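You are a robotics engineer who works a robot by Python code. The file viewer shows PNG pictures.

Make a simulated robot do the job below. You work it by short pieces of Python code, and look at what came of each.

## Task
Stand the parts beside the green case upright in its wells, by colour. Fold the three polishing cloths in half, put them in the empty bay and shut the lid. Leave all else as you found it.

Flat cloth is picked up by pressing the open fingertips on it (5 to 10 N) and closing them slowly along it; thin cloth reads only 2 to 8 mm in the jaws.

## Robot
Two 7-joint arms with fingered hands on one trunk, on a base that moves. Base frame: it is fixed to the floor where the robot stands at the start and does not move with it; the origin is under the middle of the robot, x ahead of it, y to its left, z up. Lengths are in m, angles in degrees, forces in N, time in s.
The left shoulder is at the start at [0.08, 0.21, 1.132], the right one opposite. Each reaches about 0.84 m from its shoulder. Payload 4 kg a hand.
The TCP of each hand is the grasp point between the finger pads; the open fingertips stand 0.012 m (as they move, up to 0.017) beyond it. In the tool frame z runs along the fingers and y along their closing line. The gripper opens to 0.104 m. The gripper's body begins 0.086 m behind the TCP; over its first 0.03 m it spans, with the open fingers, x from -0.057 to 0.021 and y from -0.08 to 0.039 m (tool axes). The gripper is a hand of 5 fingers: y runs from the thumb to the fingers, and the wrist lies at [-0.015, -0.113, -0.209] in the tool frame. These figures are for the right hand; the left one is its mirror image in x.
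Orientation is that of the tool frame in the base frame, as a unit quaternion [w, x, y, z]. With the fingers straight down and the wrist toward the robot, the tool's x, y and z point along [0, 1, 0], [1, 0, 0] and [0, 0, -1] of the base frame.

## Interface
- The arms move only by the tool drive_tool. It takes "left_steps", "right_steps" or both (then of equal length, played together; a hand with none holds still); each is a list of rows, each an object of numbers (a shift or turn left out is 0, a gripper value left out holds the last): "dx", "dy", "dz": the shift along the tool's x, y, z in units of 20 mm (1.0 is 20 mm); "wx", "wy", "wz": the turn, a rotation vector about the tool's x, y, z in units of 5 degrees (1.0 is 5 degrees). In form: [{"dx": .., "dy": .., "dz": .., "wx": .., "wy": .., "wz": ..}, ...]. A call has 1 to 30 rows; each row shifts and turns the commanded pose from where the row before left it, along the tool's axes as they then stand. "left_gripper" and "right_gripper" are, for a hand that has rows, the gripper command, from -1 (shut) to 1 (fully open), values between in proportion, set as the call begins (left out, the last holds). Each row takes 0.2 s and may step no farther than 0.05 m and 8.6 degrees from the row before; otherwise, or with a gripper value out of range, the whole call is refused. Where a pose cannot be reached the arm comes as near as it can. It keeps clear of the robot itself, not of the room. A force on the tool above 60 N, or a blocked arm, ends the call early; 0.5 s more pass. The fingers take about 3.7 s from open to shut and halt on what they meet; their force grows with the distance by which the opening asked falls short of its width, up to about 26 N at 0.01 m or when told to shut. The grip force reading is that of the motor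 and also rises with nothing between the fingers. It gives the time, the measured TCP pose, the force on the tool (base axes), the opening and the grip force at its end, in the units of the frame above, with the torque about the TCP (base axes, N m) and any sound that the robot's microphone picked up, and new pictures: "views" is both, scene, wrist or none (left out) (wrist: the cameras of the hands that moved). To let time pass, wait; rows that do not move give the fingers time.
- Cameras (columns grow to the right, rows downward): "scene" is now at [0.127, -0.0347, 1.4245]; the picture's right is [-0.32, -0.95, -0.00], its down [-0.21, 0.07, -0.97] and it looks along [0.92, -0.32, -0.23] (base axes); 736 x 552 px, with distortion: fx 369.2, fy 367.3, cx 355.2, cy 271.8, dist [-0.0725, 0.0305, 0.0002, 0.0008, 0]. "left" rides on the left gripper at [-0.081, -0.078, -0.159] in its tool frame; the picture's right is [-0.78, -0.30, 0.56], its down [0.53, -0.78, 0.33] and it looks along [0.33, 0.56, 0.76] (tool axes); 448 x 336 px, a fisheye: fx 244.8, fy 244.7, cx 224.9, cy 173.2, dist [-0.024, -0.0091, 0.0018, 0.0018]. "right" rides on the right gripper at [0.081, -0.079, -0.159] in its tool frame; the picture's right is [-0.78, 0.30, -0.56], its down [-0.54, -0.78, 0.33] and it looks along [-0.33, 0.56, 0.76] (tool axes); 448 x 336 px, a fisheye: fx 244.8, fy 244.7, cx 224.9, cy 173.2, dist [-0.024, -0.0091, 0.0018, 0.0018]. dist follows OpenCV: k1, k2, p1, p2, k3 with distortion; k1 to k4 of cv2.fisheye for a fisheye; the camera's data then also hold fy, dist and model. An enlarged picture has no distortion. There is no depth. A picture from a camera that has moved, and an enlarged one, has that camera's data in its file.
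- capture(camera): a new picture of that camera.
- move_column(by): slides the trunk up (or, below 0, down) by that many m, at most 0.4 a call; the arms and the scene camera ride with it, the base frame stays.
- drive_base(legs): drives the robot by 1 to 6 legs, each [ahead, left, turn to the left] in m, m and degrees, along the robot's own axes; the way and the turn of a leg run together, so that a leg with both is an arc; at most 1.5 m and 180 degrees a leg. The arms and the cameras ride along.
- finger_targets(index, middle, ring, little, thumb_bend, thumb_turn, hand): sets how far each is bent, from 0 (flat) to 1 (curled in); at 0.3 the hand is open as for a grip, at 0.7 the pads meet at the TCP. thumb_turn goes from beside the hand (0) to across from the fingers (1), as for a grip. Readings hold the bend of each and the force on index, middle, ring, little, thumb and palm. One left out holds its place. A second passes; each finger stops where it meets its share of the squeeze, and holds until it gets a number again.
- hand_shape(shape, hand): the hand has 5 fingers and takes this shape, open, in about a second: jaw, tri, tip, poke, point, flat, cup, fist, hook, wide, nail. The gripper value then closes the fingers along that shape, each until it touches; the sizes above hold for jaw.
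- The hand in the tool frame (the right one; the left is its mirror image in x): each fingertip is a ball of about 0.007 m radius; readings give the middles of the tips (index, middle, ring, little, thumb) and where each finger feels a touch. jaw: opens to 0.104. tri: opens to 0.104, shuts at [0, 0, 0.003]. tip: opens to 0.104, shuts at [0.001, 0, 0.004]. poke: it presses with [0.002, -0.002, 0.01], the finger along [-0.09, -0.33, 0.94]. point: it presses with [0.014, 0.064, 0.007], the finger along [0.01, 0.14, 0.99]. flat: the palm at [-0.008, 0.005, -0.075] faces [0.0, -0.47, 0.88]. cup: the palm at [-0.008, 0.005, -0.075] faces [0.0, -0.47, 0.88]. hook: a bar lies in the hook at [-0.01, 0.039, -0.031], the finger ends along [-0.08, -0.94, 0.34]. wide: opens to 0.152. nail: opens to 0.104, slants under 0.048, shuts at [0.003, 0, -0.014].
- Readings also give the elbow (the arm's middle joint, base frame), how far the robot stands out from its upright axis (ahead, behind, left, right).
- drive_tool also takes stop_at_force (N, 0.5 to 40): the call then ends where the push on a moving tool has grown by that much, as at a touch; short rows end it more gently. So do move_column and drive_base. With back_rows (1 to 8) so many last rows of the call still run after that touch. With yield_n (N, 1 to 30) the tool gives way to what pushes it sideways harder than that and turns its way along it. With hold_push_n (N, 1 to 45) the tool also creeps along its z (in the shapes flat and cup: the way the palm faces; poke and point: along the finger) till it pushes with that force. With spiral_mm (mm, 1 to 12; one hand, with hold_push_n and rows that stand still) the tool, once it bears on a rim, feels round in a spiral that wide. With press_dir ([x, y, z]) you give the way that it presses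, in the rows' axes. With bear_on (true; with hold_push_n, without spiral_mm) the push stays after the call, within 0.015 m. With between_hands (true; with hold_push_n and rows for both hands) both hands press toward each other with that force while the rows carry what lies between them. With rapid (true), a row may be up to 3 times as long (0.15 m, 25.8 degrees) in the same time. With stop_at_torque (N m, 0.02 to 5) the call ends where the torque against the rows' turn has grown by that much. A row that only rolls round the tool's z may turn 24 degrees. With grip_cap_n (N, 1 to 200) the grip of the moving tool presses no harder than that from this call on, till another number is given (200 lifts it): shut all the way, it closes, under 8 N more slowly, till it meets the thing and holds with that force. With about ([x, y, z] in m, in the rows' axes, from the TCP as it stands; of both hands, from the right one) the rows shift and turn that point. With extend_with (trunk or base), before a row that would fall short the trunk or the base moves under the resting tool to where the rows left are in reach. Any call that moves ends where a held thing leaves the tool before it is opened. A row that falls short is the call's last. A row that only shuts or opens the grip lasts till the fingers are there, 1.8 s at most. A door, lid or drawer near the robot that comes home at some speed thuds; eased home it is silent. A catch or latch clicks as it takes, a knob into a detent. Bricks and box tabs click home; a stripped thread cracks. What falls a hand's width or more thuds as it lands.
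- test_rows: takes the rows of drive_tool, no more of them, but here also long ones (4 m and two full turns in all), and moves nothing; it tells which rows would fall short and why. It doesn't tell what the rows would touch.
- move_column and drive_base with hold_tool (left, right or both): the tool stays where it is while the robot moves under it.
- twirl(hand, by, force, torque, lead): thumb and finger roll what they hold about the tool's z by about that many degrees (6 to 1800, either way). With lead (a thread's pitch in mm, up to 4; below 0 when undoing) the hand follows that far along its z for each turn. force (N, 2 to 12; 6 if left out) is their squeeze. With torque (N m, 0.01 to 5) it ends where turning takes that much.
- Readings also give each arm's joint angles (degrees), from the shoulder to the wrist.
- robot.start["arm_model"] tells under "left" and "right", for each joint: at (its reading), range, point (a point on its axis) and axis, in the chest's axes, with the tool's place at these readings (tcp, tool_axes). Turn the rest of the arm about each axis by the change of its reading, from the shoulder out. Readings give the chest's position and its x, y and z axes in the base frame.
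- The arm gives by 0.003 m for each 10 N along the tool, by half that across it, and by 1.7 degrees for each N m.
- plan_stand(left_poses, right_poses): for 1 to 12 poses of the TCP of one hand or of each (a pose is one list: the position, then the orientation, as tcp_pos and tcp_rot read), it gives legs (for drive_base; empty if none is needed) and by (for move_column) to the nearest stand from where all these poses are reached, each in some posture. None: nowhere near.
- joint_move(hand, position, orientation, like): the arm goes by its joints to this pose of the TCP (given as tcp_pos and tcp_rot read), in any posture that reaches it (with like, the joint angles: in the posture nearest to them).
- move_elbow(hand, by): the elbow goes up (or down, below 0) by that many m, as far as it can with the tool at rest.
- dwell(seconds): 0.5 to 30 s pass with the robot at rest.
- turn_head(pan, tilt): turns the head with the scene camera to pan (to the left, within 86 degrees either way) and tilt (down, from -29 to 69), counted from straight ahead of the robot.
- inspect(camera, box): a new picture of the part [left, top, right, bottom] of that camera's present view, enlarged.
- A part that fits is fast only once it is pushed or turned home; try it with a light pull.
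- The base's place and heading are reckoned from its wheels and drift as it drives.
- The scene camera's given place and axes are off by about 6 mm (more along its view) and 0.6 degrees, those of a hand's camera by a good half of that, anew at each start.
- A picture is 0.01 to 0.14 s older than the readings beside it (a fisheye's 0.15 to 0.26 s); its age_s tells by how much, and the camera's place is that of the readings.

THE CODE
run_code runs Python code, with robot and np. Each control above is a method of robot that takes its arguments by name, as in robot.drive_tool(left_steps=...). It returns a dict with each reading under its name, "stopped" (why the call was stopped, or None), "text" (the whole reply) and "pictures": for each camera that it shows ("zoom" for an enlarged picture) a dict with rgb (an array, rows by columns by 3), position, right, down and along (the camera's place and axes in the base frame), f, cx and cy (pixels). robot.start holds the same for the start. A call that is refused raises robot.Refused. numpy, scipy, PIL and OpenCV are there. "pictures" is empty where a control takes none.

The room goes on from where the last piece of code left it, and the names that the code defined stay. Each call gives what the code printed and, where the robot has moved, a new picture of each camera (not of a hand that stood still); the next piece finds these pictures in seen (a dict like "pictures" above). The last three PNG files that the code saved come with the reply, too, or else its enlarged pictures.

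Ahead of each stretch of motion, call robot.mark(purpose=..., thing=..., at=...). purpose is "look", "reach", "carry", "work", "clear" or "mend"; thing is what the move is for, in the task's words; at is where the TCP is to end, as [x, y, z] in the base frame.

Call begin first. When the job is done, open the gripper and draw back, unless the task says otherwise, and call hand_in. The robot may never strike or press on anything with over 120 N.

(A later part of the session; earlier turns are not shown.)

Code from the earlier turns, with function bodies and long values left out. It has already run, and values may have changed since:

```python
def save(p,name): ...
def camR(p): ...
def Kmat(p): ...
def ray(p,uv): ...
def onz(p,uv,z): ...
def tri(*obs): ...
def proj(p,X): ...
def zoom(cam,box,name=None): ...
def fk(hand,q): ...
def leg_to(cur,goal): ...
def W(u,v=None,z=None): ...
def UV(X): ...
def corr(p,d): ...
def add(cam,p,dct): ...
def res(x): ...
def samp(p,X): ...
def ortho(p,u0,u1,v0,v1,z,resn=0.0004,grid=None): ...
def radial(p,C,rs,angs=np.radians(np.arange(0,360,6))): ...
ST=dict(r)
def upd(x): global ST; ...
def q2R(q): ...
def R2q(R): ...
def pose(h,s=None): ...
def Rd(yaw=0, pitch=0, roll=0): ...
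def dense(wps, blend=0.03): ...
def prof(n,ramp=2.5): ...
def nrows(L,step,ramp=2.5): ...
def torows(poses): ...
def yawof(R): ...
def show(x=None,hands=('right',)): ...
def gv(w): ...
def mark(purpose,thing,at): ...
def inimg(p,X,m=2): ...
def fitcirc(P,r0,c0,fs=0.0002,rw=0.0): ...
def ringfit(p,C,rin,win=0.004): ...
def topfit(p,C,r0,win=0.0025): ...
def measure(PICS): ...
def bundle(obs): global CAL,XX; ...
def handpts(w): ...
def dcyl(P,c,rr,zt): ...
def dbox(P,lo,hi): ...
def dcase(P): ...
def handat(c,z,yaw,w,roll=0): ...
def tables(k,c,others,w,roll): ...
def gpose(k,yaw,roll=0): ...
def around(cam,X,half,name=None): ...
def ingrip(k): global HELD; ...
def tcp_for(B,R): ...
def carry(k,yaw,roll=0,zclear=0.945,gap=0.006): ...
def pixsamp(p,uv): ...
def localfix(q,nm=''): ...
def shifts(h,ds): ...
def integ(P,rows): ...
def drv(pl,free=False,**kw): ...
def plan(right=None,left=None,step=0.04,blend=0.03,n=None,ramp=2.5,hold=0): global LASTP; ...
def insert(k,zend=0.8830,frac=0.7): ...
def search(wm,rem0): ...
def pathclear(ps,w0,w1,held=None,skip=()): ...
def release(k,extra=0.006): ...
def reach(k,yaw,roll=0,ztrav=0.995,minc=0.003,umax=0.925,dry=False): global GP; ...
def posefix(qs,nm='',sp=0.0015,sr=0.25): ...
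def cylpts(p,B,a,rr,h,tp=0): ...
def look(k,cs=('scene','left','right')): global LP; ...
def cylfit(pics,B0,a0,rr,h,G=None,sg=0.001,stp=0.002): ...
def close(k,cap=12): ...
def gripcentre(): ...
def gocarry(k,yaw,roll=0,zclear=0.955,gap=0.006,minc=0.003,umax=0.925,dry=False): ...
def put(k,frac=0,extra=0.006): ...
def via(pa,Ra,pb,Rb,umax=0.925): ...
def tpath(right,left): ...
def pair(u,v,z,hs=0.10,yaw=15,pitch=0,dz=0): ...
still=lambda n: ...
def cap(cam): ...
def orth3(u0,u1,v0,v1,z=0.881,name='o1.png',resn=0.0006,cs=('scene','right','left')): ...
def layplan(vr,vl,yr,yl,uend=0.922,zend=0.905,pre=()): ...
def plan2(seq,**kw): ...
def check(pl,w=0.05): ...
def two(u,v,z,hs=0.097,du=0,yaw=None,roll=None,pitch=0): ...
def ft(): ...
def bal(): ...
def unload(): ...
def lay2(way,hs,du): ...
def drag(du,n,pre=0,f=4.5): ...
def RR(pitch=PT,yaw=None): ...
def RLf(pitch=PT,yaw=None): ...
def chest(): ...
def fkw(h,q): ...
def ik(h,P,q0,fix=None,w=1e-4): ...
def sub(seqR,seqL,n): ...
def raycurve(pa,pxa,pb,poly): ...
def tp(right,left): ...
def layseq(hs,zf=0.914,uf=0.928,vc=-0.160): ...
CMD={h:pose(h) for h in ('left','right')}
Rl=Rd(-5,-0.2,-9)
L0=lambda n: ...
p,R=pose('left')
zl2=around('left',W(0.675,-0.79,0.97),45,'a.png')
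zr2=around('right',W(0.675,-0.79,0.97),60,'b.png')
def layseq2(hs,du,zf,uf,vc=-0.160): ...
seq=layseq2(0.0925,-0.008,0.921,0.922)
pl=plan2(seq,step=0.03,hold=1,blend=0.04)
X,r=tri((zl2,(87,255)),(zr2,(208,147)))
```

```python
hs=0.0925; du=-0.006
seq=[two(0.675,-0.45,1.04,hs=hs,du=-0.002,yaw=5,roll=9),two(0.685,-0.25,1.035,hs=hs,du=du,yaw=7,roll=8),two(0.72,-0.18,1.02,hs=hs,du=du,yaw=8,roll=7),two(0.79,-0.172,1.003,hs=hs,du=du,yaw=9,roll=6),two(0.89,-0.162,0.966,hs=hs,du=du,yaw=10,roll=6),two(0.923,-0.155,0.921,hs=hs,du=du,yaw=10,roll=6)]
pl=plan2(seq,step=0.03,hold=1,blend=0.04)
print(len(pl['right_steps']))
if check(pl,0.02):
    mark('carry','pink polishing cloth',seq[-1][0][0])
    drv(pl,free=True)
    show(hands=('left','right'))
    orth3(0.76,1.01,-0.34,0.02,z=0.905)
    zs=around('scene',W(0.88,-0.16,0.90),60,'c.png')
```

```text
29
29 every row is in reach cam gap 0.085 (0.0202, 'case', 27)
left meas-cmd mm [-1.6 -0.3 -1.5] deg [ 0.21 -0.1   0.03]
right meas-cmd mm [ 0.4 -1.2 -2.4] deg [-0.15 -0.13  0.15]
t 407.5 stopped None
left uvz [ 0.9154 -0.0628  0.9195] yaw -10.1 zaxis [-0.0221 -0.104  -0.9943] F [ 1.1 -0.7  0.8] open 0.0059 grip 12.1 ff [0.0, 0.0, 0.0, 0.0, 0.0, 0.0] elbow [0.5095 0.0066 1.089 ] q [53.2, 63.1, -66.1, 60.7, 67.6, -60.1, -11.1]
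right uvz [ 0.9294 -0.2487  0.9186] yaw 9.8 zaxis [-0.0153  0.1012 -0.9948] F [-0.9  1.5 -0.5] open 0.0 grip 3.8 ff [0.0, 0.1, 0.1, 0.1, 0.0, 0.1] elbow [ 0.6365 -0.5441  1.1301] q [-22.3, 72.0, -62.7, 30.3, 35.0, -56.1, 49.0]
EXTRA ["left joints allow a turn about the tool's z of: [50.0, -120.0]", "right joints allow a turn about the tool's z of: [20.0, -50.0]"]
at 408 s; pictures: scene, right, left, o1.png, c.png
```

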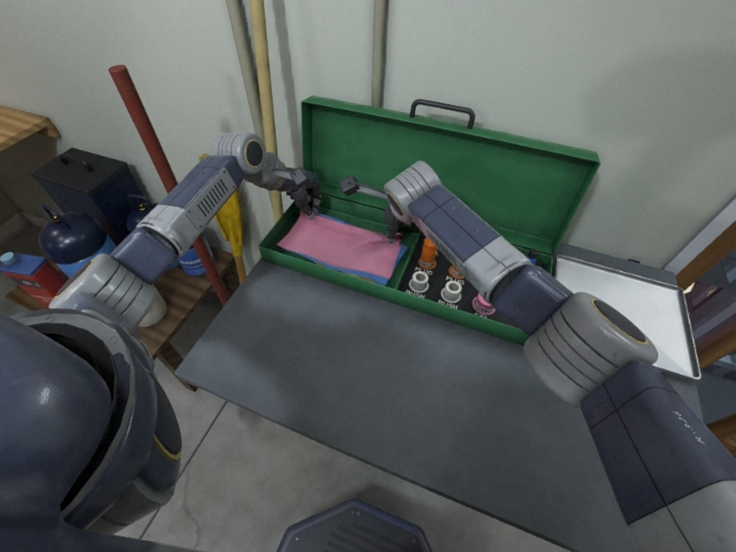

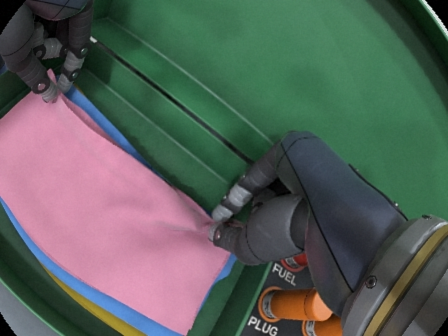

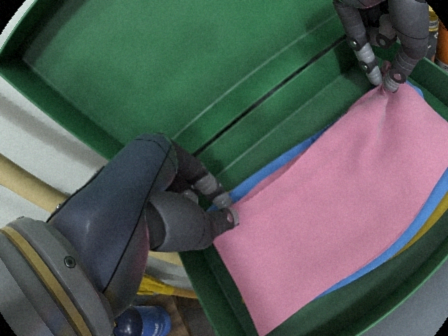

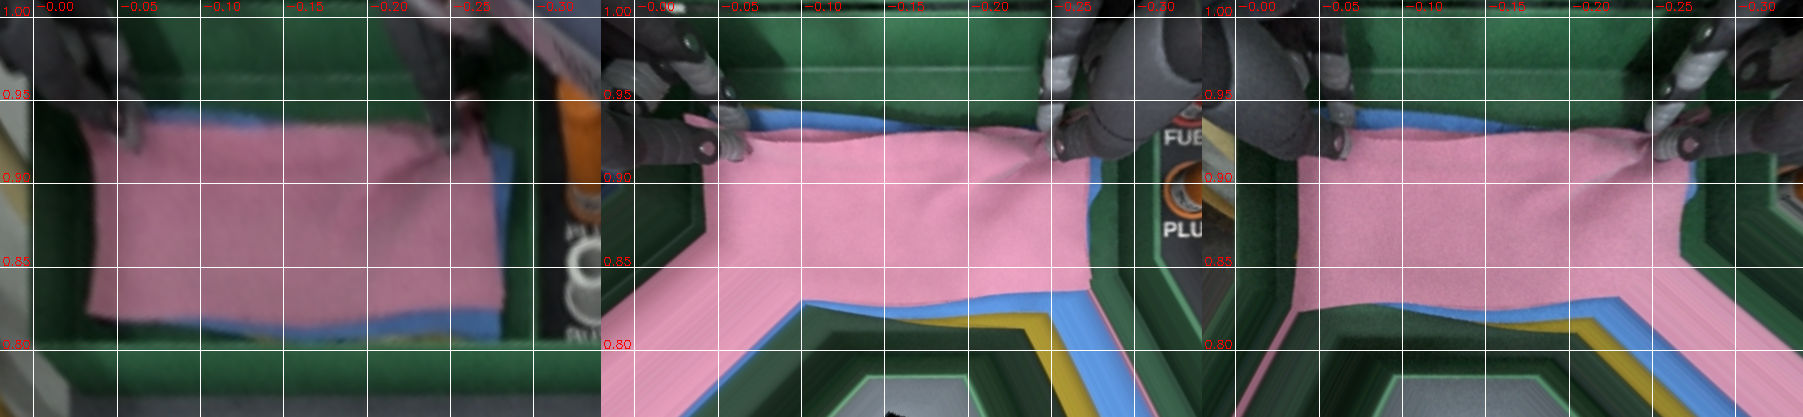

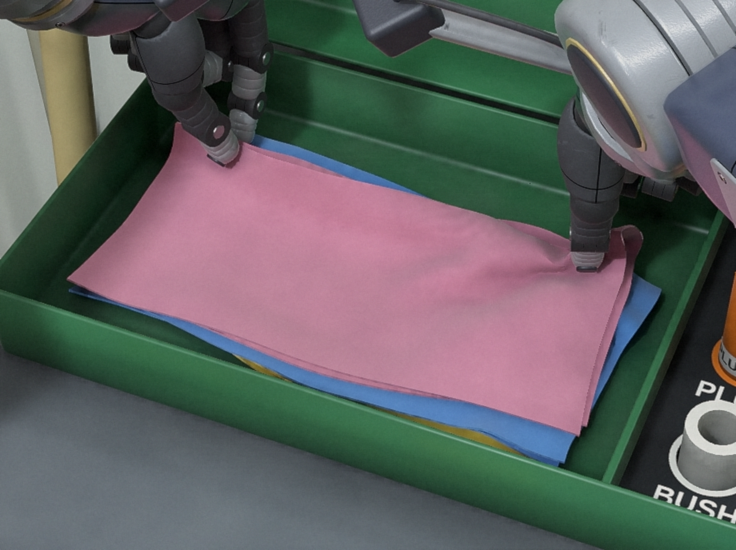

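```python
mark('clear','pink polishing cloth',W(0.63,-0.62,1.08))
drv(still(2),left_gripper=gv(0.028),right_gripper=gv(0.028))
Rp=Rd(0,30,0)
rs=[(W(0.936,-0.2485,0.932),Rd(10,0,6)),(W(0.932,-0.2485,0.98),Rd(10,0,6)),(W(0.85,-0.30,1.05),Rd(10,0,6)),(W(0.72,-0.50,1.08),Rd(5,0,6)),(W(0.65,-0.66,1.08),Rd(5,0,6))]
ls=[(W(0.924,-0.063,0.932),Rd(-10,0,-6)),(W(0.922,-0.063,0.98),Rd(-10,0,-6)),(W(0.88,-0.075,1.05),Rd(-8,5,-5)),(W(0.87,-0.14,1.15),Rd(-4,18,-2)),(W(0.93,-0.25,1.205),Rp)]
pl=plan(right=rs,left=ls,step=0.035,blend=0.04,hold=2)
ok=check(pl,0.03)
print([round(float(np.linalg.norm(a[0]-b[0])),3) for a,b in zip(LASTP['right'],LASTP['left'])])
print([UV(p[0]).round(3) for p in LASTP['left'][:8]])
```

```text
22 every row is in reach cam gap 0.088 (0.0149, 'case', 0)
[0.186, 0.186, 0.186, 0.189, 0.2, 0.213, 0.226, 0.244, 0.264, 0.286, 0.307, 0.328, 0.35, 0.373, 0.395, 0.418, 0.442, 0.467, 0.492, 0.507, 0.512]
[array([ 0.916, -0.063,  0.92 ]), array([ 0.919, -0.063,  0.924]), array([ 0.924, -0.063,  0.936]), array([ 0.923, -0.063,  0.959]), array([ 0.919, -0.064,  0.981]), array([ 0.91 , -0.067,  1.001]), array([ 0.898, -0.07 ,  1.02 ]), array([ 0.888, -0.075,  1.039])]
at 409 s; pictures: scene, right, left
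```

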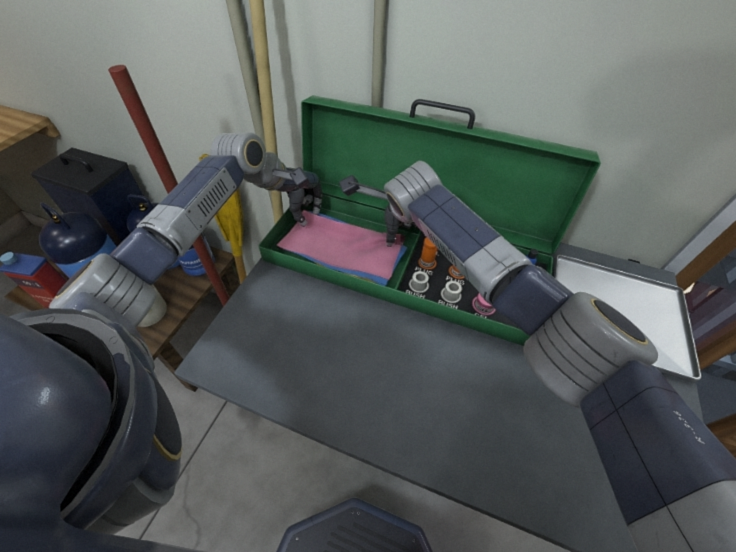

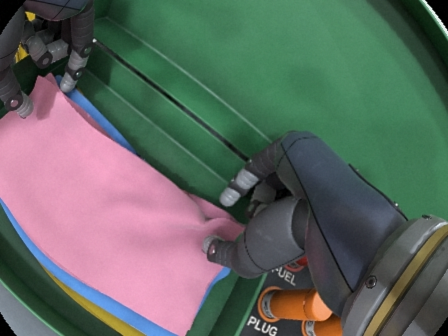

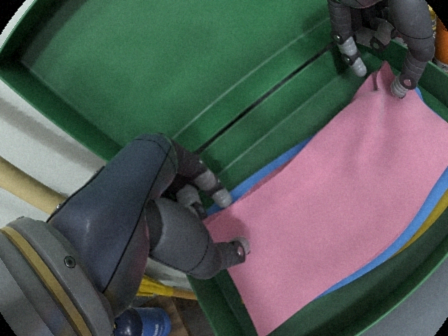

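```python
mark('reach','lid',ls[-1][0])
drv(pl,free=True)
show(hands=('left','right'))
zs=around('scene',W(0.88,-0.16,0.90),60,'a.png')
zl=around('left',W(0.88,-0.2,0.90),100,'b.png')
zp=around('scene',W(0.88,-0.43,0.92),55,'c.png')
```

```text
left meas-cmd mm [ 0.4  0.1 -1.2] deg [ 0.29  0.02 -0.1 ]
right meas-cmd mm [ 0.8 -0.   0.4] deg [ 0.02 -0.2   0.14]
t 414.1 stopped None
left uvz [ 0.9304 -0.2499  1.2038] yaw 0.1 zaxis [ 0.4957  0.0004 -0.8685] F [-1.8 -3.3 -1. ] open 0.0291 grip 0.0 ff [0.0, 0.0, 0.0, 0.1, 0.1, 0.0] elbow [ 0.5834 -0.0122  1.186 ] q [39.7, 83.3, -62.0, 96.0, 35.1, -72.7, 47.6]
right uvz [ 0.6508 -0.66    1.0804] yaw 4.9 zaxis [-0.0092  0.1007 -0.9949] F [1.6 0.2 1. ] open 0.0288 grip 0.0 ff [0.0, 0.0, 0.0, 0.1, 0.1, 0.1] elbow [ 0.4113 -0.9049  1.103 ] q [77.9, 66.8, -58.2, 135.4, 71.5, -97.4, 40.3]
EXTRA ['left_mean force: [-2.3, -2.34, -0.33]', 'right_mean force: [1.64, 0.03, 0.61]', "left joints allow a turn about the tool's z of: [160.0, -140.0]", "right joints allow a turn about the tool's z of: [60.0, -170.0]"]
at 414 s; pictures: scene, right, left, a.png, b.png, c.png
```

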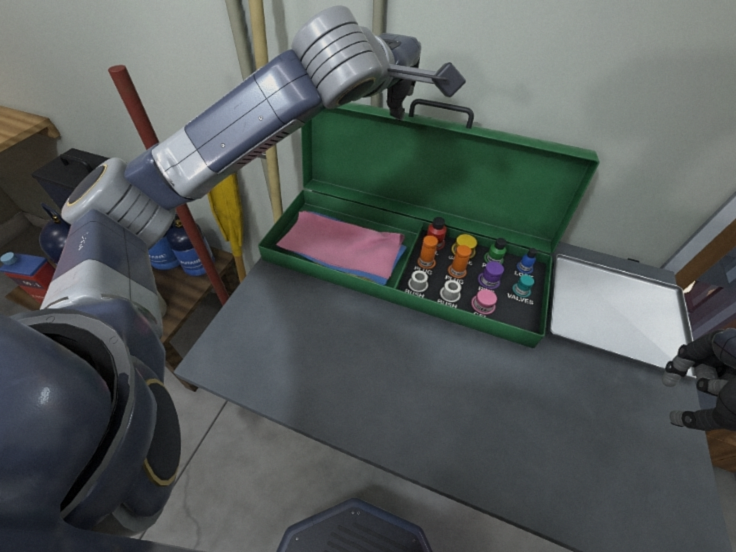

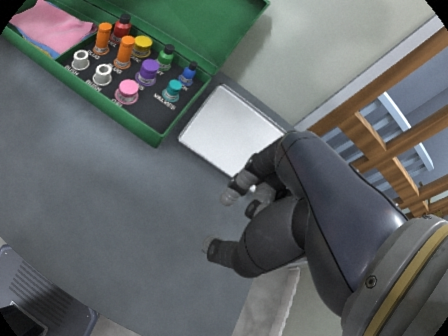

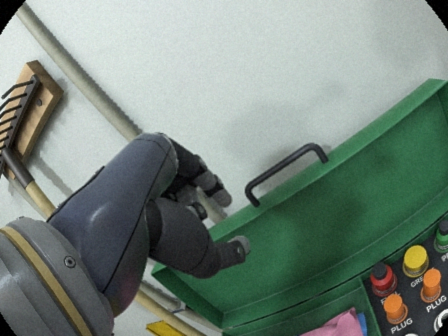

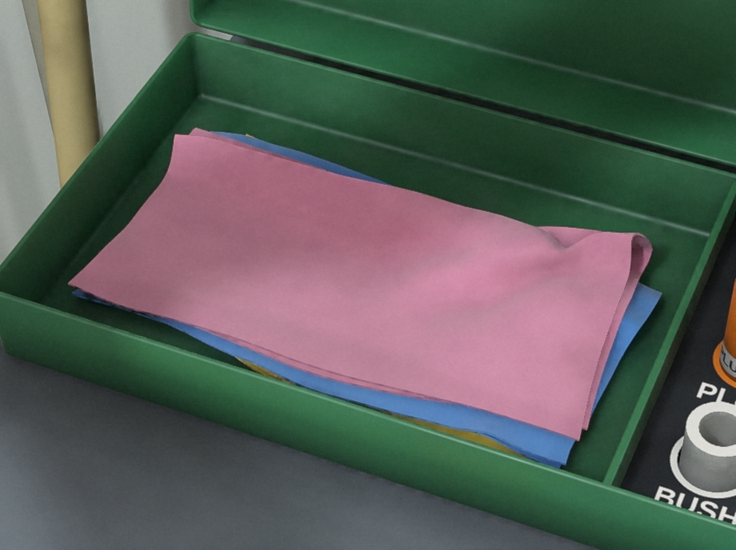

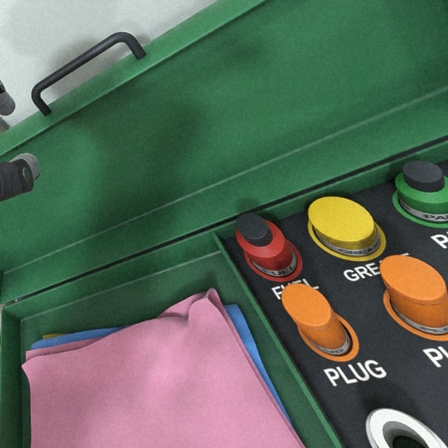

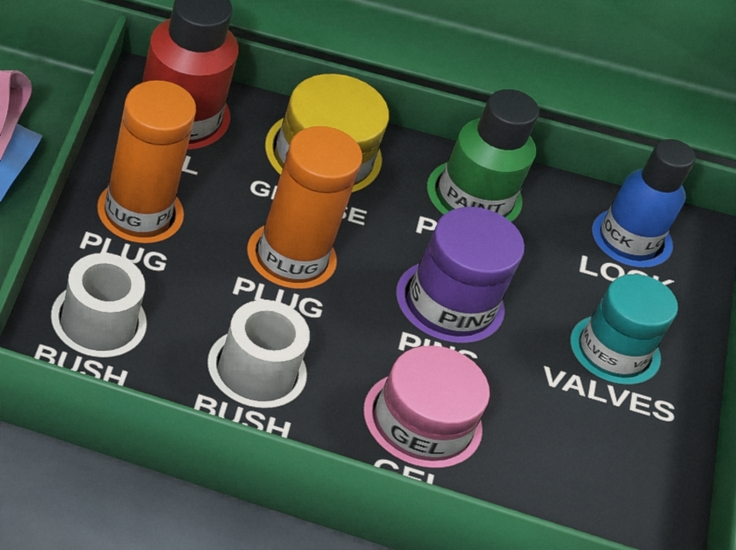

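```python
X,r=tri((zs,(640,235)),(zl,(212,290))); print('pink loop',UV(X),r)
hs_=around('scene',W(1.055,-0.29,1.13),30,'a.png')
hl=around('left',W(1.055,-0.29,1.13),55,'b.png')
hr=around('right',W(1.0,-0.5,1.0),70,'c.png')
```

```text
pink loop [ 0.9402 -0.2718  0.9156] [0.0016, 0.0016]
at 414 s; pictures: a.png, b.png, c.png
```

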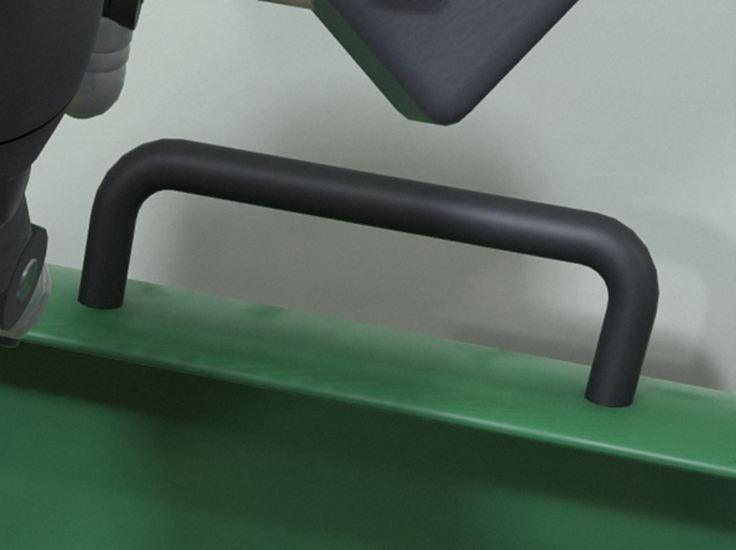

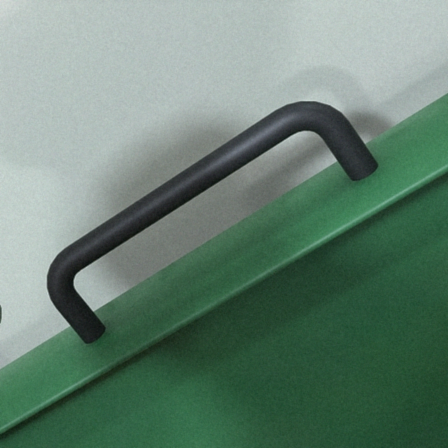

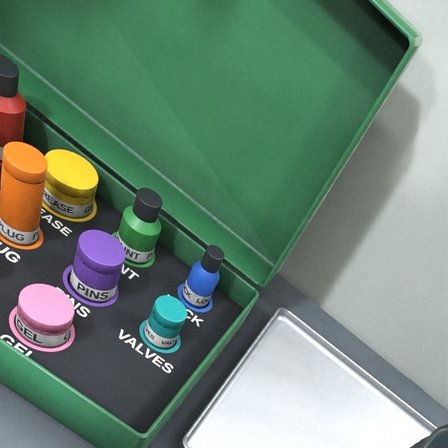

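```python
print(UV(hs_['position']),UV(hl['position']),UV(hr['position']))
for nm,o in {'Lfoot':((hs_,(101,301)),(hl,(94,335))),'Rfoot':((hs_,(610,398)),(hl,(363,170))),'Lbend':((hs_,(130,175)),(hl,(63,272))),'Rbend':((hs_,(622,250)),(hl,(314,117)))}.items():
    X,r=tri(*o); print(nm,UV(X),r)
c1=around('scene',W(1.03,-0.565,1.11),25,'a.png')
c2=around('scene',W(0.99,-0.565,0.925),25,'b.png')
c3=around('right',W(1.03,-0.565,1.11),28,'c.png')
c4=around('right',W(0.99,-0.565,0.925),28)
c5=around('left',W(1.03,-0.565,1.11),28)
save(np.hstack([c3['rgb'],c4['rgb'],c5['rgb']]),'c.png')
```

```text
[ 0.3913 -0.3969  1.4626] [ 0.7847 -0.3324  1.3042] [ 0.5691 -0.6017  1.2458]
Lfoot [ 1.044  -0.2352  1.1211] [0.0009, 0.0009]
Rfoot [ 1.0592 -0.3434  1.1126] [0.0005, 0.0005]
Lbend [ 1.0736 -0.2318  1.1339] [0.0001, 0.0001]
Rbend [ 1.0439 -0.3397  1.1505] [0.0009, 0.0009]
at 414 s; pictures: a.png, b.png, c.png
```

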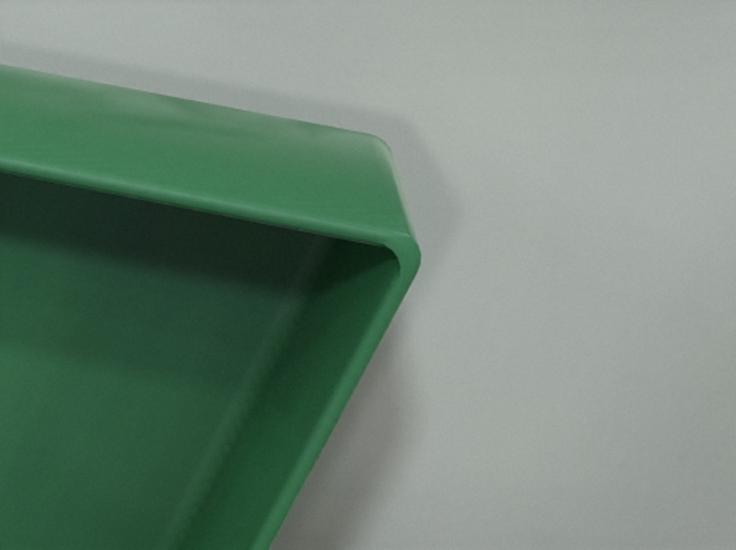

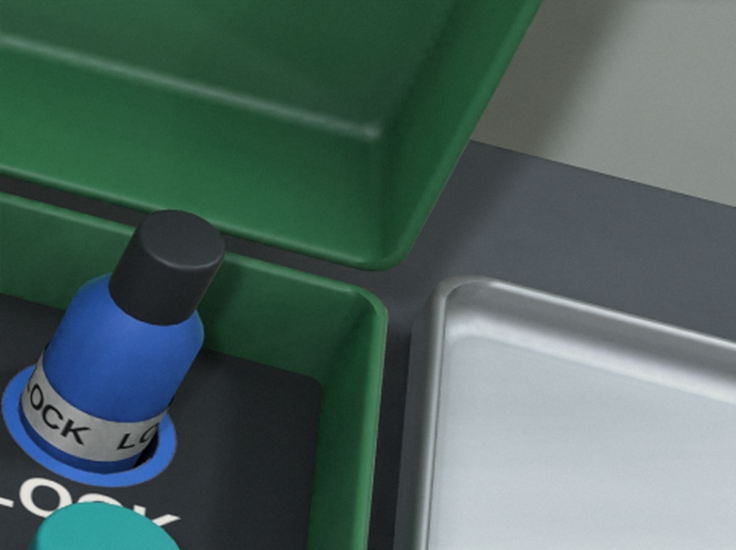

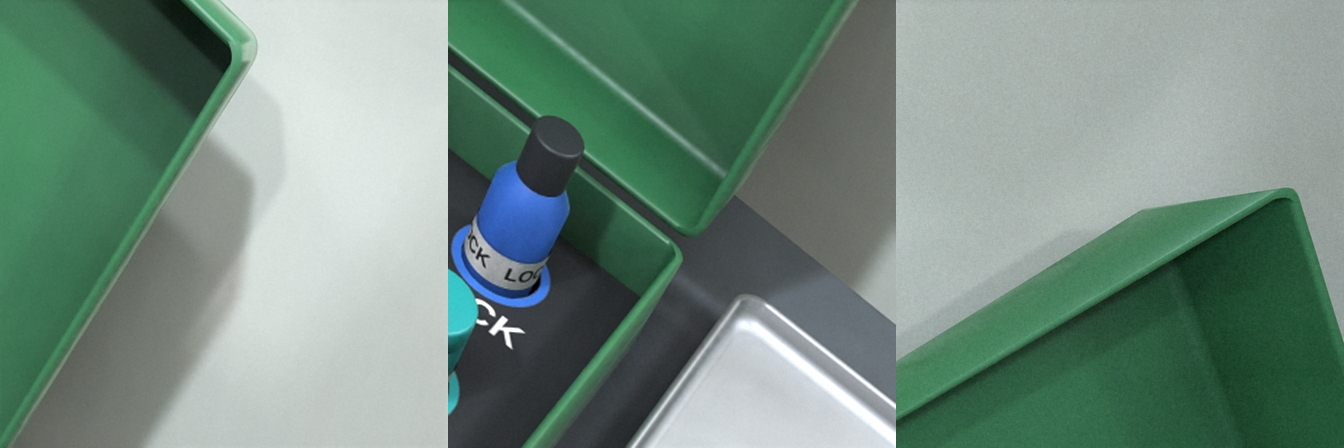

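```python
A,r=tri((c1,(408,247)),(c3,(241,45)),(c5,(1290-896,193))); A=UV(A); print('rim top right',A,r)
B,r=tri((c1,(385,138)),(c5,(1143-896,211))); B=UV(B); print('top back right',B,r)
C,r=tri((c2,(387,262)),(c4,(699-448,230))); C=UV(C); print('rim bottom right',C,r)
D,r=tri((c2,(376,297)),(c4,(677-448,248))); D=UV(D); print('case back right',D,r)
er=(A-C)[[0,2]]; print('len',np.linalg.norm(er)); er/=np.linalg.norm(er); th0=np.degrees(np.arctan2(er[1],-er[0])); print('angle',th0)
en=np.array([er[1],-er[0]])
# feet: intersect rays with the front wall plane (through A, normal er)
def onplane(pc,px,P,n):
    o,d=ray(pc,px); o=UV(o); d=UV(d); n3=np.array([n[0],0,n[1]]); t=((P-o)@n3)/(d@n3); return o+t*d
Aw=A+np.array([er[0],0,er[1]])*0.002
feet=[]
for pc,px in [(hs_,(101,301)),(hl,(94,335)),(hs_,(610,398)),(hl,(363,170))]:
    X=onplane(pc,px,Aw,er); feet.append(X); print('foot',X.round(4),'n',((X-A)[[0,2]]@en).round(4))
Fm=np.mean(feet,axis=0)
for pc,px in [(hs_,(380,200)),(hl,(180,185))]:
    X=onplane(pc,px,Fm,en); print('bar',X.round(4),'r',((X-Aw)[[0,2]]@er).round(4))
print('lid depth',(B-A)[[0,2]]@en)
```

```text
rim top right [ 1.0243 -0.5646  1.1209] [0.001, 0.0007, 0.0009]
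top back right [ 1.0743 -0.5669  1.1112] [0.0003, 0.0003]
rim bottom right [ 0.9913 -0.5664  0.9302] [0.0007, 0.0007]
case back right [ 0.9808 -0.5648  0.9294] [0.0004, 0.0004]
len 0.19346181474694127
angle 99.82785645945819
foot [ 1.0471 -0.2351  1.1189] n 0.0228
foot [ 1.0482 -0.2329  1.1187] n 0.0239
foot [ 1.0483 -0.3447  1.1187] n 0.024
foot [ 1.0504 -0.3427  1.1184] n 0.0262
bar [ 1.0535 -0.2895  1.1478] r 0.0296
bar [ 1.0538 -0.2914  1.1496] r 0.0314
lid depth 0.05090002041706648
at 414 s; pictures: none, as the robot has not moved
```

```python
H=np.array([0.990,0.9235]); BAR=np.array([1.054,1.1485]); VH=-0.302
RAD=np.linalg.norm(BAR-H); A0=np.degrees(np.arctan2((BAR-H)[1],-(BAR-H)[0])); A1=A0-100
def lidpose(a,rad=None,dz=0.003):
    rad=RAD if rad is None else rad
    f=(A0-a)/(A0-A1); R=Rd(0,15+30*f,0)
    b=W(H[0]-rad*np.cos(np.radians(a)),VH,H[1]+rad*np.sin(np.radians(a)))
    return (b+R[:,2]*dz,R)
print(RAD,A0,A1,[UV(lidpose(a)[0]).round(3) for a in (A0,60,A1)])
g=lidpose(A0); pre=(g[0]-g[1][:,2]*0.04,g[1])
print(tpath(None,[pre,g]+[lidpose(a) for a in np.linspace(A0,A1,15)[1:]]))
```

```text
0.2339252017205501 105.87810787605837 5.878107876058365 [array([ 1.055, -0.302,  1.146]), array([ 0.874, -0.302,  1.123]), array([ 0.759, -0.302,  0.945])]
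every row is in reach
at 414 s; pictures: scene
```

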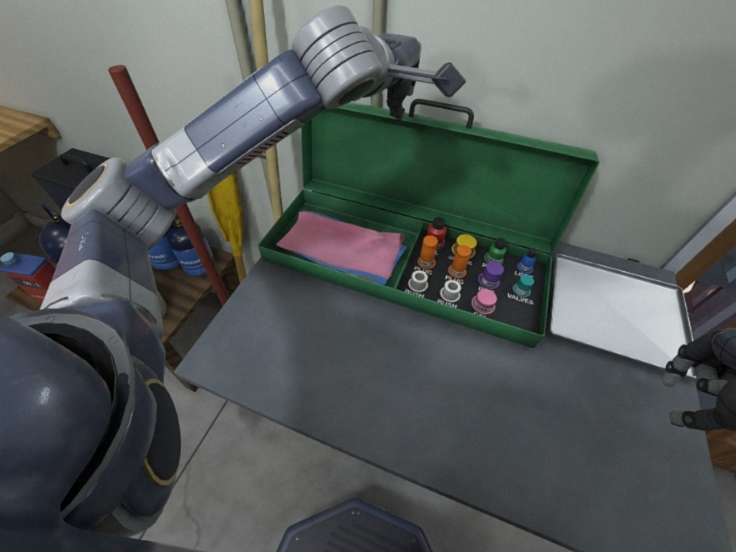

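```python
mark('reach','lid',g[0])
upd(robot.hand_shape(shape='jaw',hand='left'))
pl=plan(left=[(W(1.01,-0.29,1.208),Rd(0,20,0)),pre],step=0.015,blend=0.03,hold=2)
print(len(pl['left_steps']))
drv(pl,free=True,left_gripper=gv(0.032),grip_cap_n=16)
show(hands=('left',))
p,R=pose('left'); print([UV(p+R@np.array(t)).round(3) for t in ST['left_fingertips']])
hl2=around('left',W(1.054,-0.29,1.15),90,'a.png')
hs2=around('scene',W(1.054,-0.29,1.15),40,'b.png')
```

```text
14
left meas-cmd mm [-0.6  0.  -0.2] deg [ 0.3  -0.08  0.2 ]
t 418.6 stopped None
left uvz [ 1.0438 -0.302   1.184 ] yaw -0.2 zaxis [ 0.2538 -0.0013 -0.9673] F [ 0.  -0.1 -0.4] open 0.0316 grip 0.1 ff [0.0, 0.0, 0.0, 0.1, 0.1, 0.1] elbow [ 0.6539 -0.127   1.236 ] q [13.8, 92.5, -61.1, 48.7, 45.6, -68.0, 31.1]
EXTRA ['left_mean force: [0.07, 0.05, -0.18]', 'right_mean force: [1.41, -0.4, 0.94]', "left joints allow a turn about the tool's z of: [60.0, -60.0]"]
[array([ 1.068, -0.308,  1.186]), array([ 1.067, -0.291,  1.186]), array([ 1.067, -0.274,  1.189]), array([ 1.066, -0.26 ,  1.202]), array([ 1.021, -0.302,  1.175])]
at 419 s; pictures: scene, left, a.png, b.png
```

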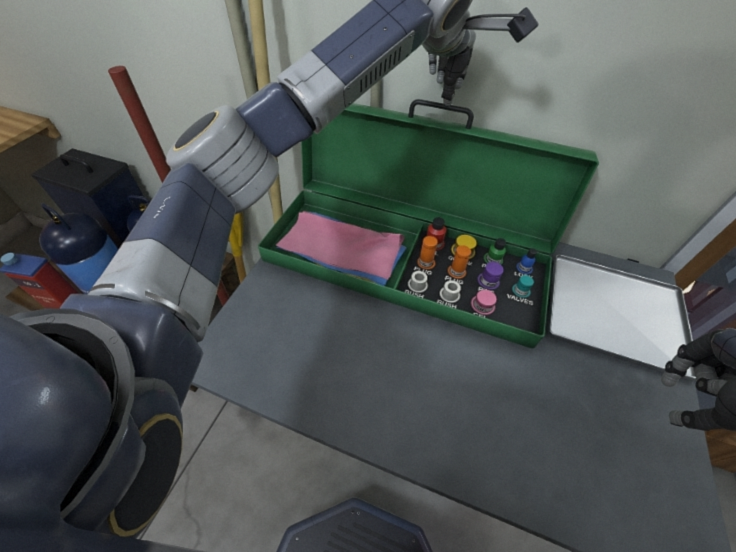

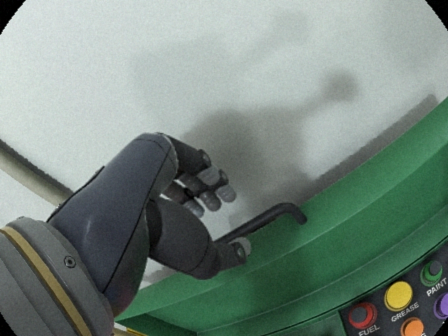

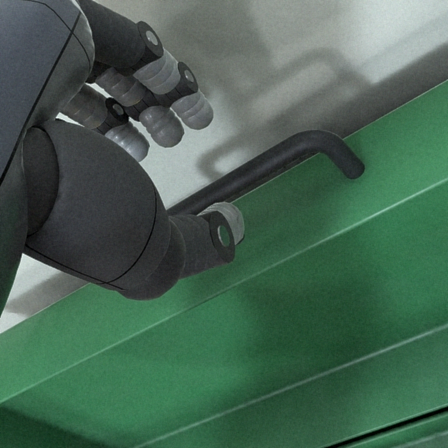

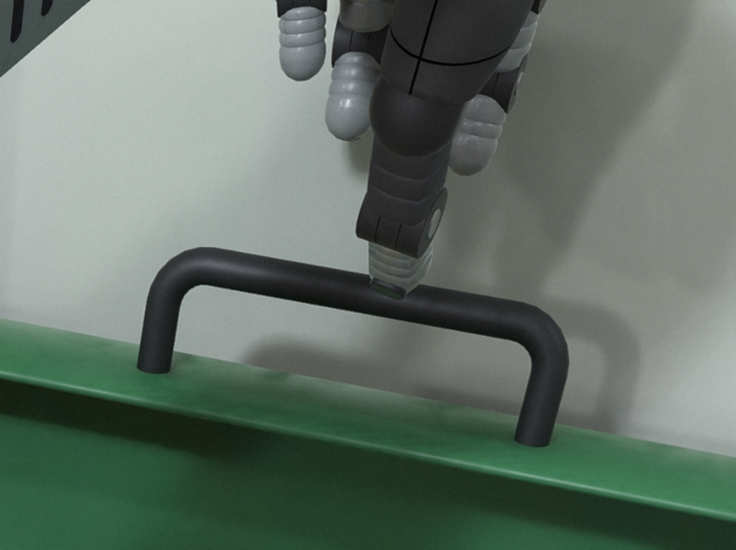

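```python
for nm,o in {'Rfoot':((hs2,(533,440)),(hl2,(354,170)),(hl,(363,170))),'Rbend':((hs2,(540,322)),(hl2,(316,141)),(hl,(314,117)))}.items():
    X,r=tri(*o); print(nm,UV(X),r)
# bar axis: line along v; fit (u,z) from rays in the u-z plane
rows_=[];rhs=[]
for pc,px in [(hs2,(300,282)),(hs2,(470,315)),(hl2,(250,174)),(hl2,(280,156)),(hl2,(200,202)),(hl,(180,185)),(hs_,(380,200))]:
    o,d=ray(pc,px); o=UV(o)[[0,2]]; d=UV(d)[[0,2]]; n=np.array([-d[1],d[0]])/np.linalg.norm(d); rows_.append(n); rhs.append(n@o)
sol=np.linalg.lstsq(np.array(rows_),np.array(rhs),rcond=None)[0]; print(sol,(np.array(rows_)@sol-rhs).round(4))
```

```text
Rfoot [ 1.0502 -0.3437  1.1179] [0.0009, 0.0004, 0.0012]
Rbend [ 1.0524 -0.3395  1.147 ] [0.0022, 0.0012, 0.002]
[1.0547 1.1474] [ 0.0003  0.0008  0.0003 -0.     -0.     -0.0015  0.0001]
at 419 s; pictures: none, as the robot has not moved
```

```python
BAR=np.array([1.0545,1.1477]); RAD=np.linalg.norm(BAR-H); A0=np.degrees(np.arctan2((BAR-H)[1],-(BAR-H)[0])); A1=A0-100
g=lidpose(A0)
drv(plan(left=[g],n=5),free=True)
print(UV(ST['left_wrist_force']).round(1),ST['left_finger forces'])
drv(L0(4),left_gripper=-1,grip_cap_n=16)
show(hands=('left',))
p,R=pose('left'); print([UV(p+R@np.array(t)).round(3) for t in ST['left_fingertips']])
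hl2=around('left',W(1.054,-0.30,1.15),45,'a.png')
hs2=around('scene',W(1.054,-0.29,1.15),30,'b.png')
```

```text
left meas-cmd mm [-0.1  0.7 -0.1] deg [-0.12  0.4  -0.31]
[-0.1 -0.7 -0.3] [0.0, 0.1, 0.0, 0.1, 0.0, 0.0]
t 422.9 stopped None
left uvz [ 1.0556 -0.3016  1.1435] yaw -0.3 zaxis [ 0.2609  0.0056 -0.9654] F [-0.2  0.2 -0.7] open 0.0003 grip 16.2 ff [6.3, 3.6, 1.9, 6.2, 15.2, 0.1] elbow [ 0.6535 -0.1261  1.217 ] q [13.8, 88.8, -63.5, 48.2, 43.8, -63.3, 32.4]
EXTRA ['left_mean force: [-0.01, -0.61, 0.13]', 'left_touch: [[-0.0052, 0.0044, -0.0018], [0.0115, 0.0026, 0.0002], [0.0287, 0.004, -0.0018], [0.0449, 0.0032, -0.0057], [-0.0001, -0.0051, -0.002]]', 'right_mean force: [1.07, -0.44, 0.84]', "left joints allow a turn about the tool's z of: [60.0, -60.0]"]
[array([ 1.063, -0.306,  1.142]), array([ 1.062, -0.291,  1.141]), array([ 1.064, -0.274,  1.146]), array([ 1.058, -0.259,  1.157]), array([ 1.048, -0.302,  1.139])]
at 423 s; pictures: scene, left, a.png, b.png
```

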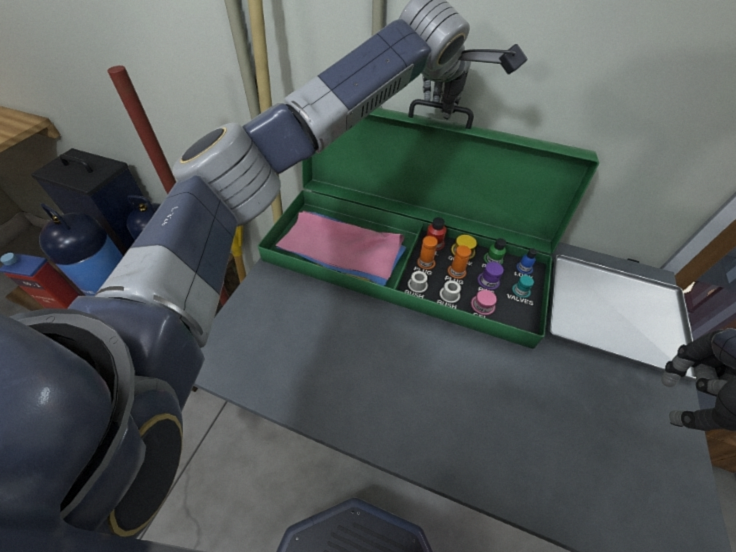

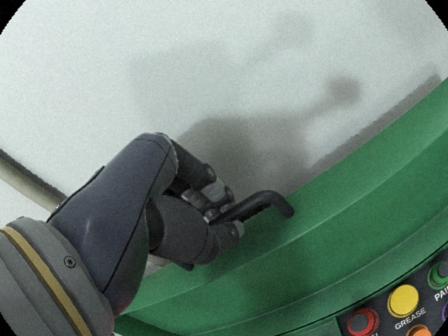

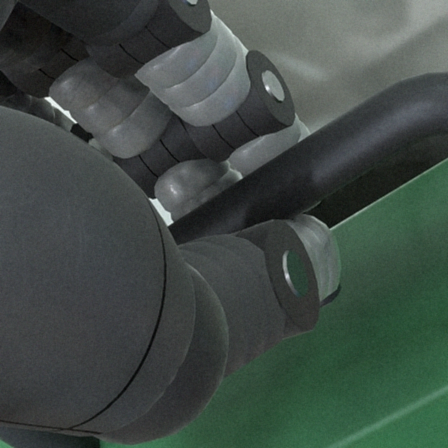

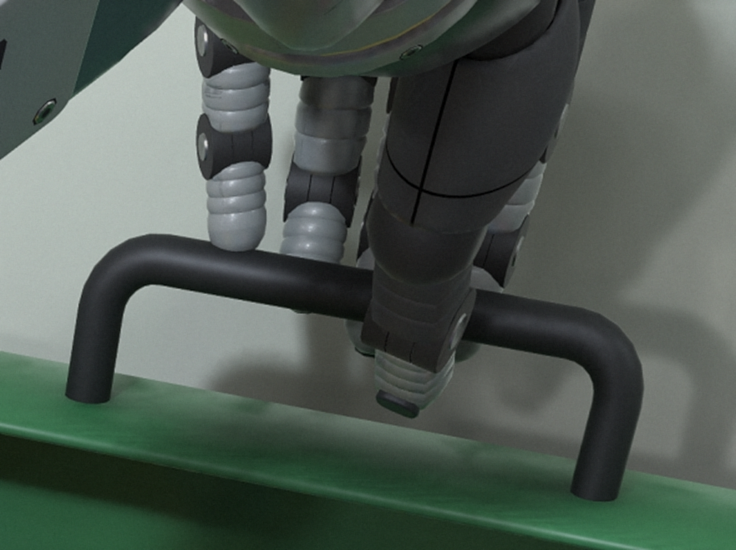

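```python
def lidforce():
    p,R=pose('left'); q=UV(p)[[0,2]]-H; a=np.arctan2(q[1],-q[0]); e=np.array([-np.cos(a),np.sin(a)]); t=np.array([np.sin(a),np.cos(a)]); f=UV(ST['left_wrist_force'])
    print('angle %.1f rad %.4f  F radial %.1f  F opening-dir %.1f  Fv %.1f'%(np.degrees(a),np.linalg.norm(q),f[[0,2]]@e,f[[0,2]]@t,f[1]),ST['left_finger forces'],ST['stopped'],'elbow',UV(ST['left_elbow']))
mark('work','lid',lidpose(A1)[0])
pl=plan(left=[lidpose(a,dz=0.004) for a in np.linspace(A0,60,10)[1:]],step=0.02,blend=0.005)
drv(pl); lidforce(); print(ST.get('left_touch'))
```

```text
angle 60.0 rad 0.2285  F radial -5.2  F opening-dir 1.7  Fv -2.7 [4.8, 2.1, 1.2, 9.1, 16.0, 0.1] None elbow [ 0.5795 -0.0221  1.144 ]
[[-0.0079, 0.0034, -0.002], [0.0108, 0.0014, -0.001], [0.0286, 0.003, -0.0032], [0.0444, 0.0025, -0.0062], [-0.0015, -0.0057, -0.0027]]
at 426 s; pictures: scene, left
```

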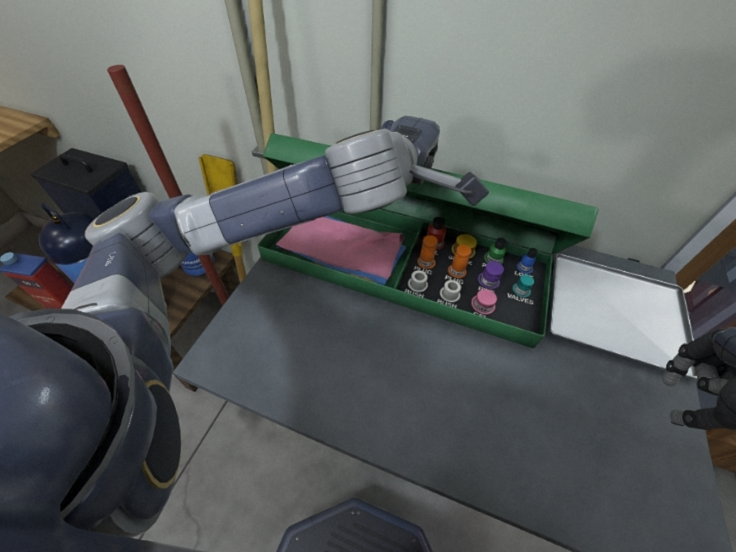

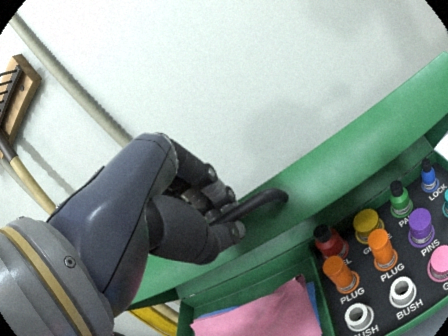

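```python
aa=np.linspace(60,A1+6,10)[1:]
pl=plan(left=[lidpose(a,rad=RAD-0.002-0.0015*(60-a)/54,dz=0.004) for a in aa],step=0.02,blend=0.005,hold=1)
drv(pl); lidforce(); print(ST.get('left_touch')); show(hands=('left',))
zs=around('scene',W(0.80,-0.50,0.93),45,'a.png')
zr=around('right',W(0.80,-0.50,0.93),60,'b.png')
```

```text
angle 11.6 rad 0.2257  F radial -0.7  F opening-dir -2.6  Fv -2.5 [3.7, 0.7, 0.8, 13.6, 16.4, 0.0] None elbow [0.458  0.0018 1.045 ]
[[-0.0057, 0.0018, -0.0032], [0.0106, 0.0013, -0.003], [0.0276, 0.0019, -0.0049], [0.0445, 0.0019, -0.0092], [-0.0011, -0.0055, -0.0049]]
t 428.8 stopped None
left uvz [ 0.7689 -0.3019  0.9688] yaw -0.9 zaxis [ 0.6875  0.0106 -0.7261] F [ 0.2 -2.5 -2.7] open 0.0 grip 16.3 ff [3.7, 0.7, 0.8, 13.6, 16.4, 0.0] elbow [0.458  0.0018 1.045 ] q [63.3, 49.6, -125.8, 120.1, -43.0, -71.5, 89.6]
EXTRA ['left_touch: [[-0.0057, 0.0018, -0.0032], [0.0106, 0.0013, -0.003], [0.0276, 0.0019, -0.0049], [0.0445, 0.0019, -0.0092], [-0.0011, -0.0055, -0.0049]]', "left joints allow a turn about the tool's z of: [70.0, -90.0]"]
at 429 s; pictures: scene, left, a.png, b.png
```

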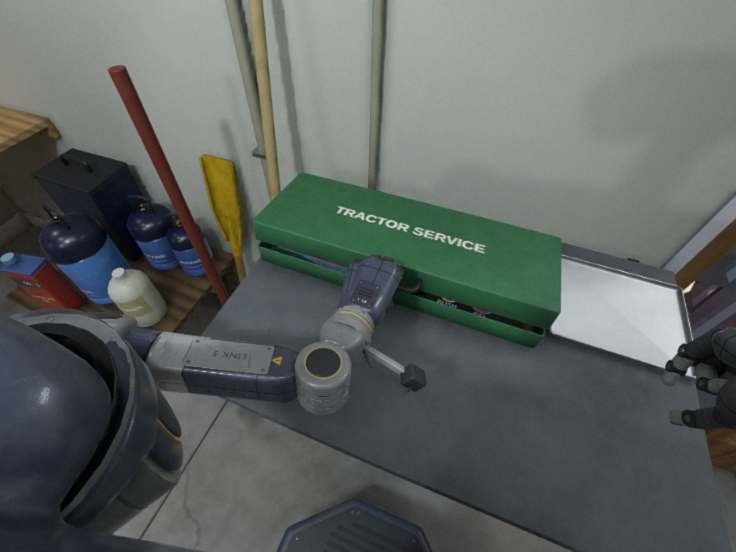

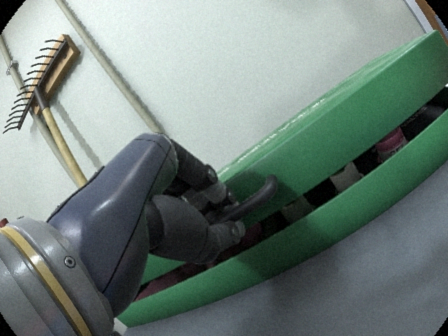

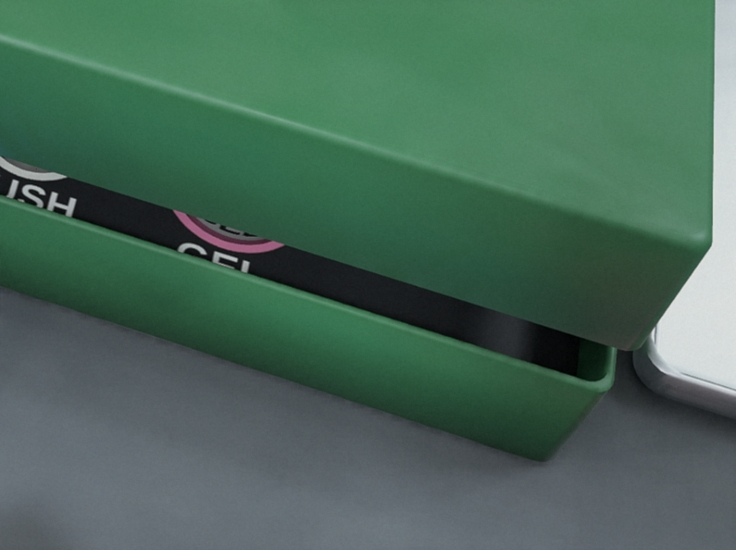

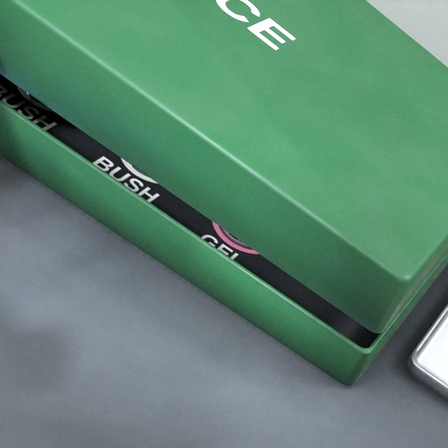

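```python
rad=RAD-0.0035
pl=plan(left=[lidpose(a,rad=rad,dz=0.004) for a in (A1+3,A1,A1-1.5)],n=10,blend=0.002,ramp=1.5)
drv(pl,stop_at_force=8); lidforce(); show(hands=('left',))
print(ST['text'][-400:])
zs=around('scene',W(0.80,-0.50,0.93),45,'a.png')
zr=around('right',W(0.80,-0.50,0.93),60,'b.png')
```

```text
angle 5.9 rad 0.2258  F radial -4.4  F opening-dir -0.4  Fv -2.3 [3.3, 1.6, 1.6, 16.3, 17.1, 0.0] stopped in row 10 (left hand): the force on the tool changed by as much as was asked; the commanded pose now lies on the row's line, as far along as the tool got elbow [ 0.4524 -0.0003  1.041 ]
t 431.2 stopped stopped in row 10 (left hand): the force on the tool changed by as much as was asked; the commanded pose now lies on the row's line, as far along as the tool got
left uvz [ 0.7654 -0.3019  0.9466] yaw -1.9 zaxis [ 0.7147  0.0187 -0.6992] F [ 4.3 -2.3 -0.8] open 0.0 grip 16.6 ff [3.3, 1.6, 1.6, 16.3, 17.1, 0.0] elbow [ 0.4524 -0.0003  1.041 ] q [64.6, 48.2, -131.0, 116.1, -50.4, -71.2, 94.8]
EXTRA ['left_touch: [[-0.0056, 0.0021, -0.003], [0.0101, 0.0014, -0.0034], [0.0263, 0.0023, -0.0041], [0.0435, 0.0024, -0.0106], [-0.0002, -0.0047, -0.0049]]', "left joints allow a turn about the tool's z of: [80.0, -160.0]", "stopped in row 10 (left hand): the force on the tool changed by as much as was asked; the commanded pose now lies on the row's line, as far along as the tool got"]
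bot x, y, heading: [0.124, -0.499, -19.8]
stands out: [0.5, 0.27, 0.49, 0.56]
chest position: [0.1272, -0.5014, 1.231]
chest axes: [[0.9414, -0.3374, -0.0022], [0.3374, 0.9414, 0.0006], [0.0019, -0.0013, 1.0]]
head pan, tilt: [22.1, 50.0]
stopped in row 10 (left hand): the force on the tool changed by as much as was asked; the commanded pose now lies on the row's line, as far along as the tool got
at 431 s; pictures: scene, left, a.png, b.png
```

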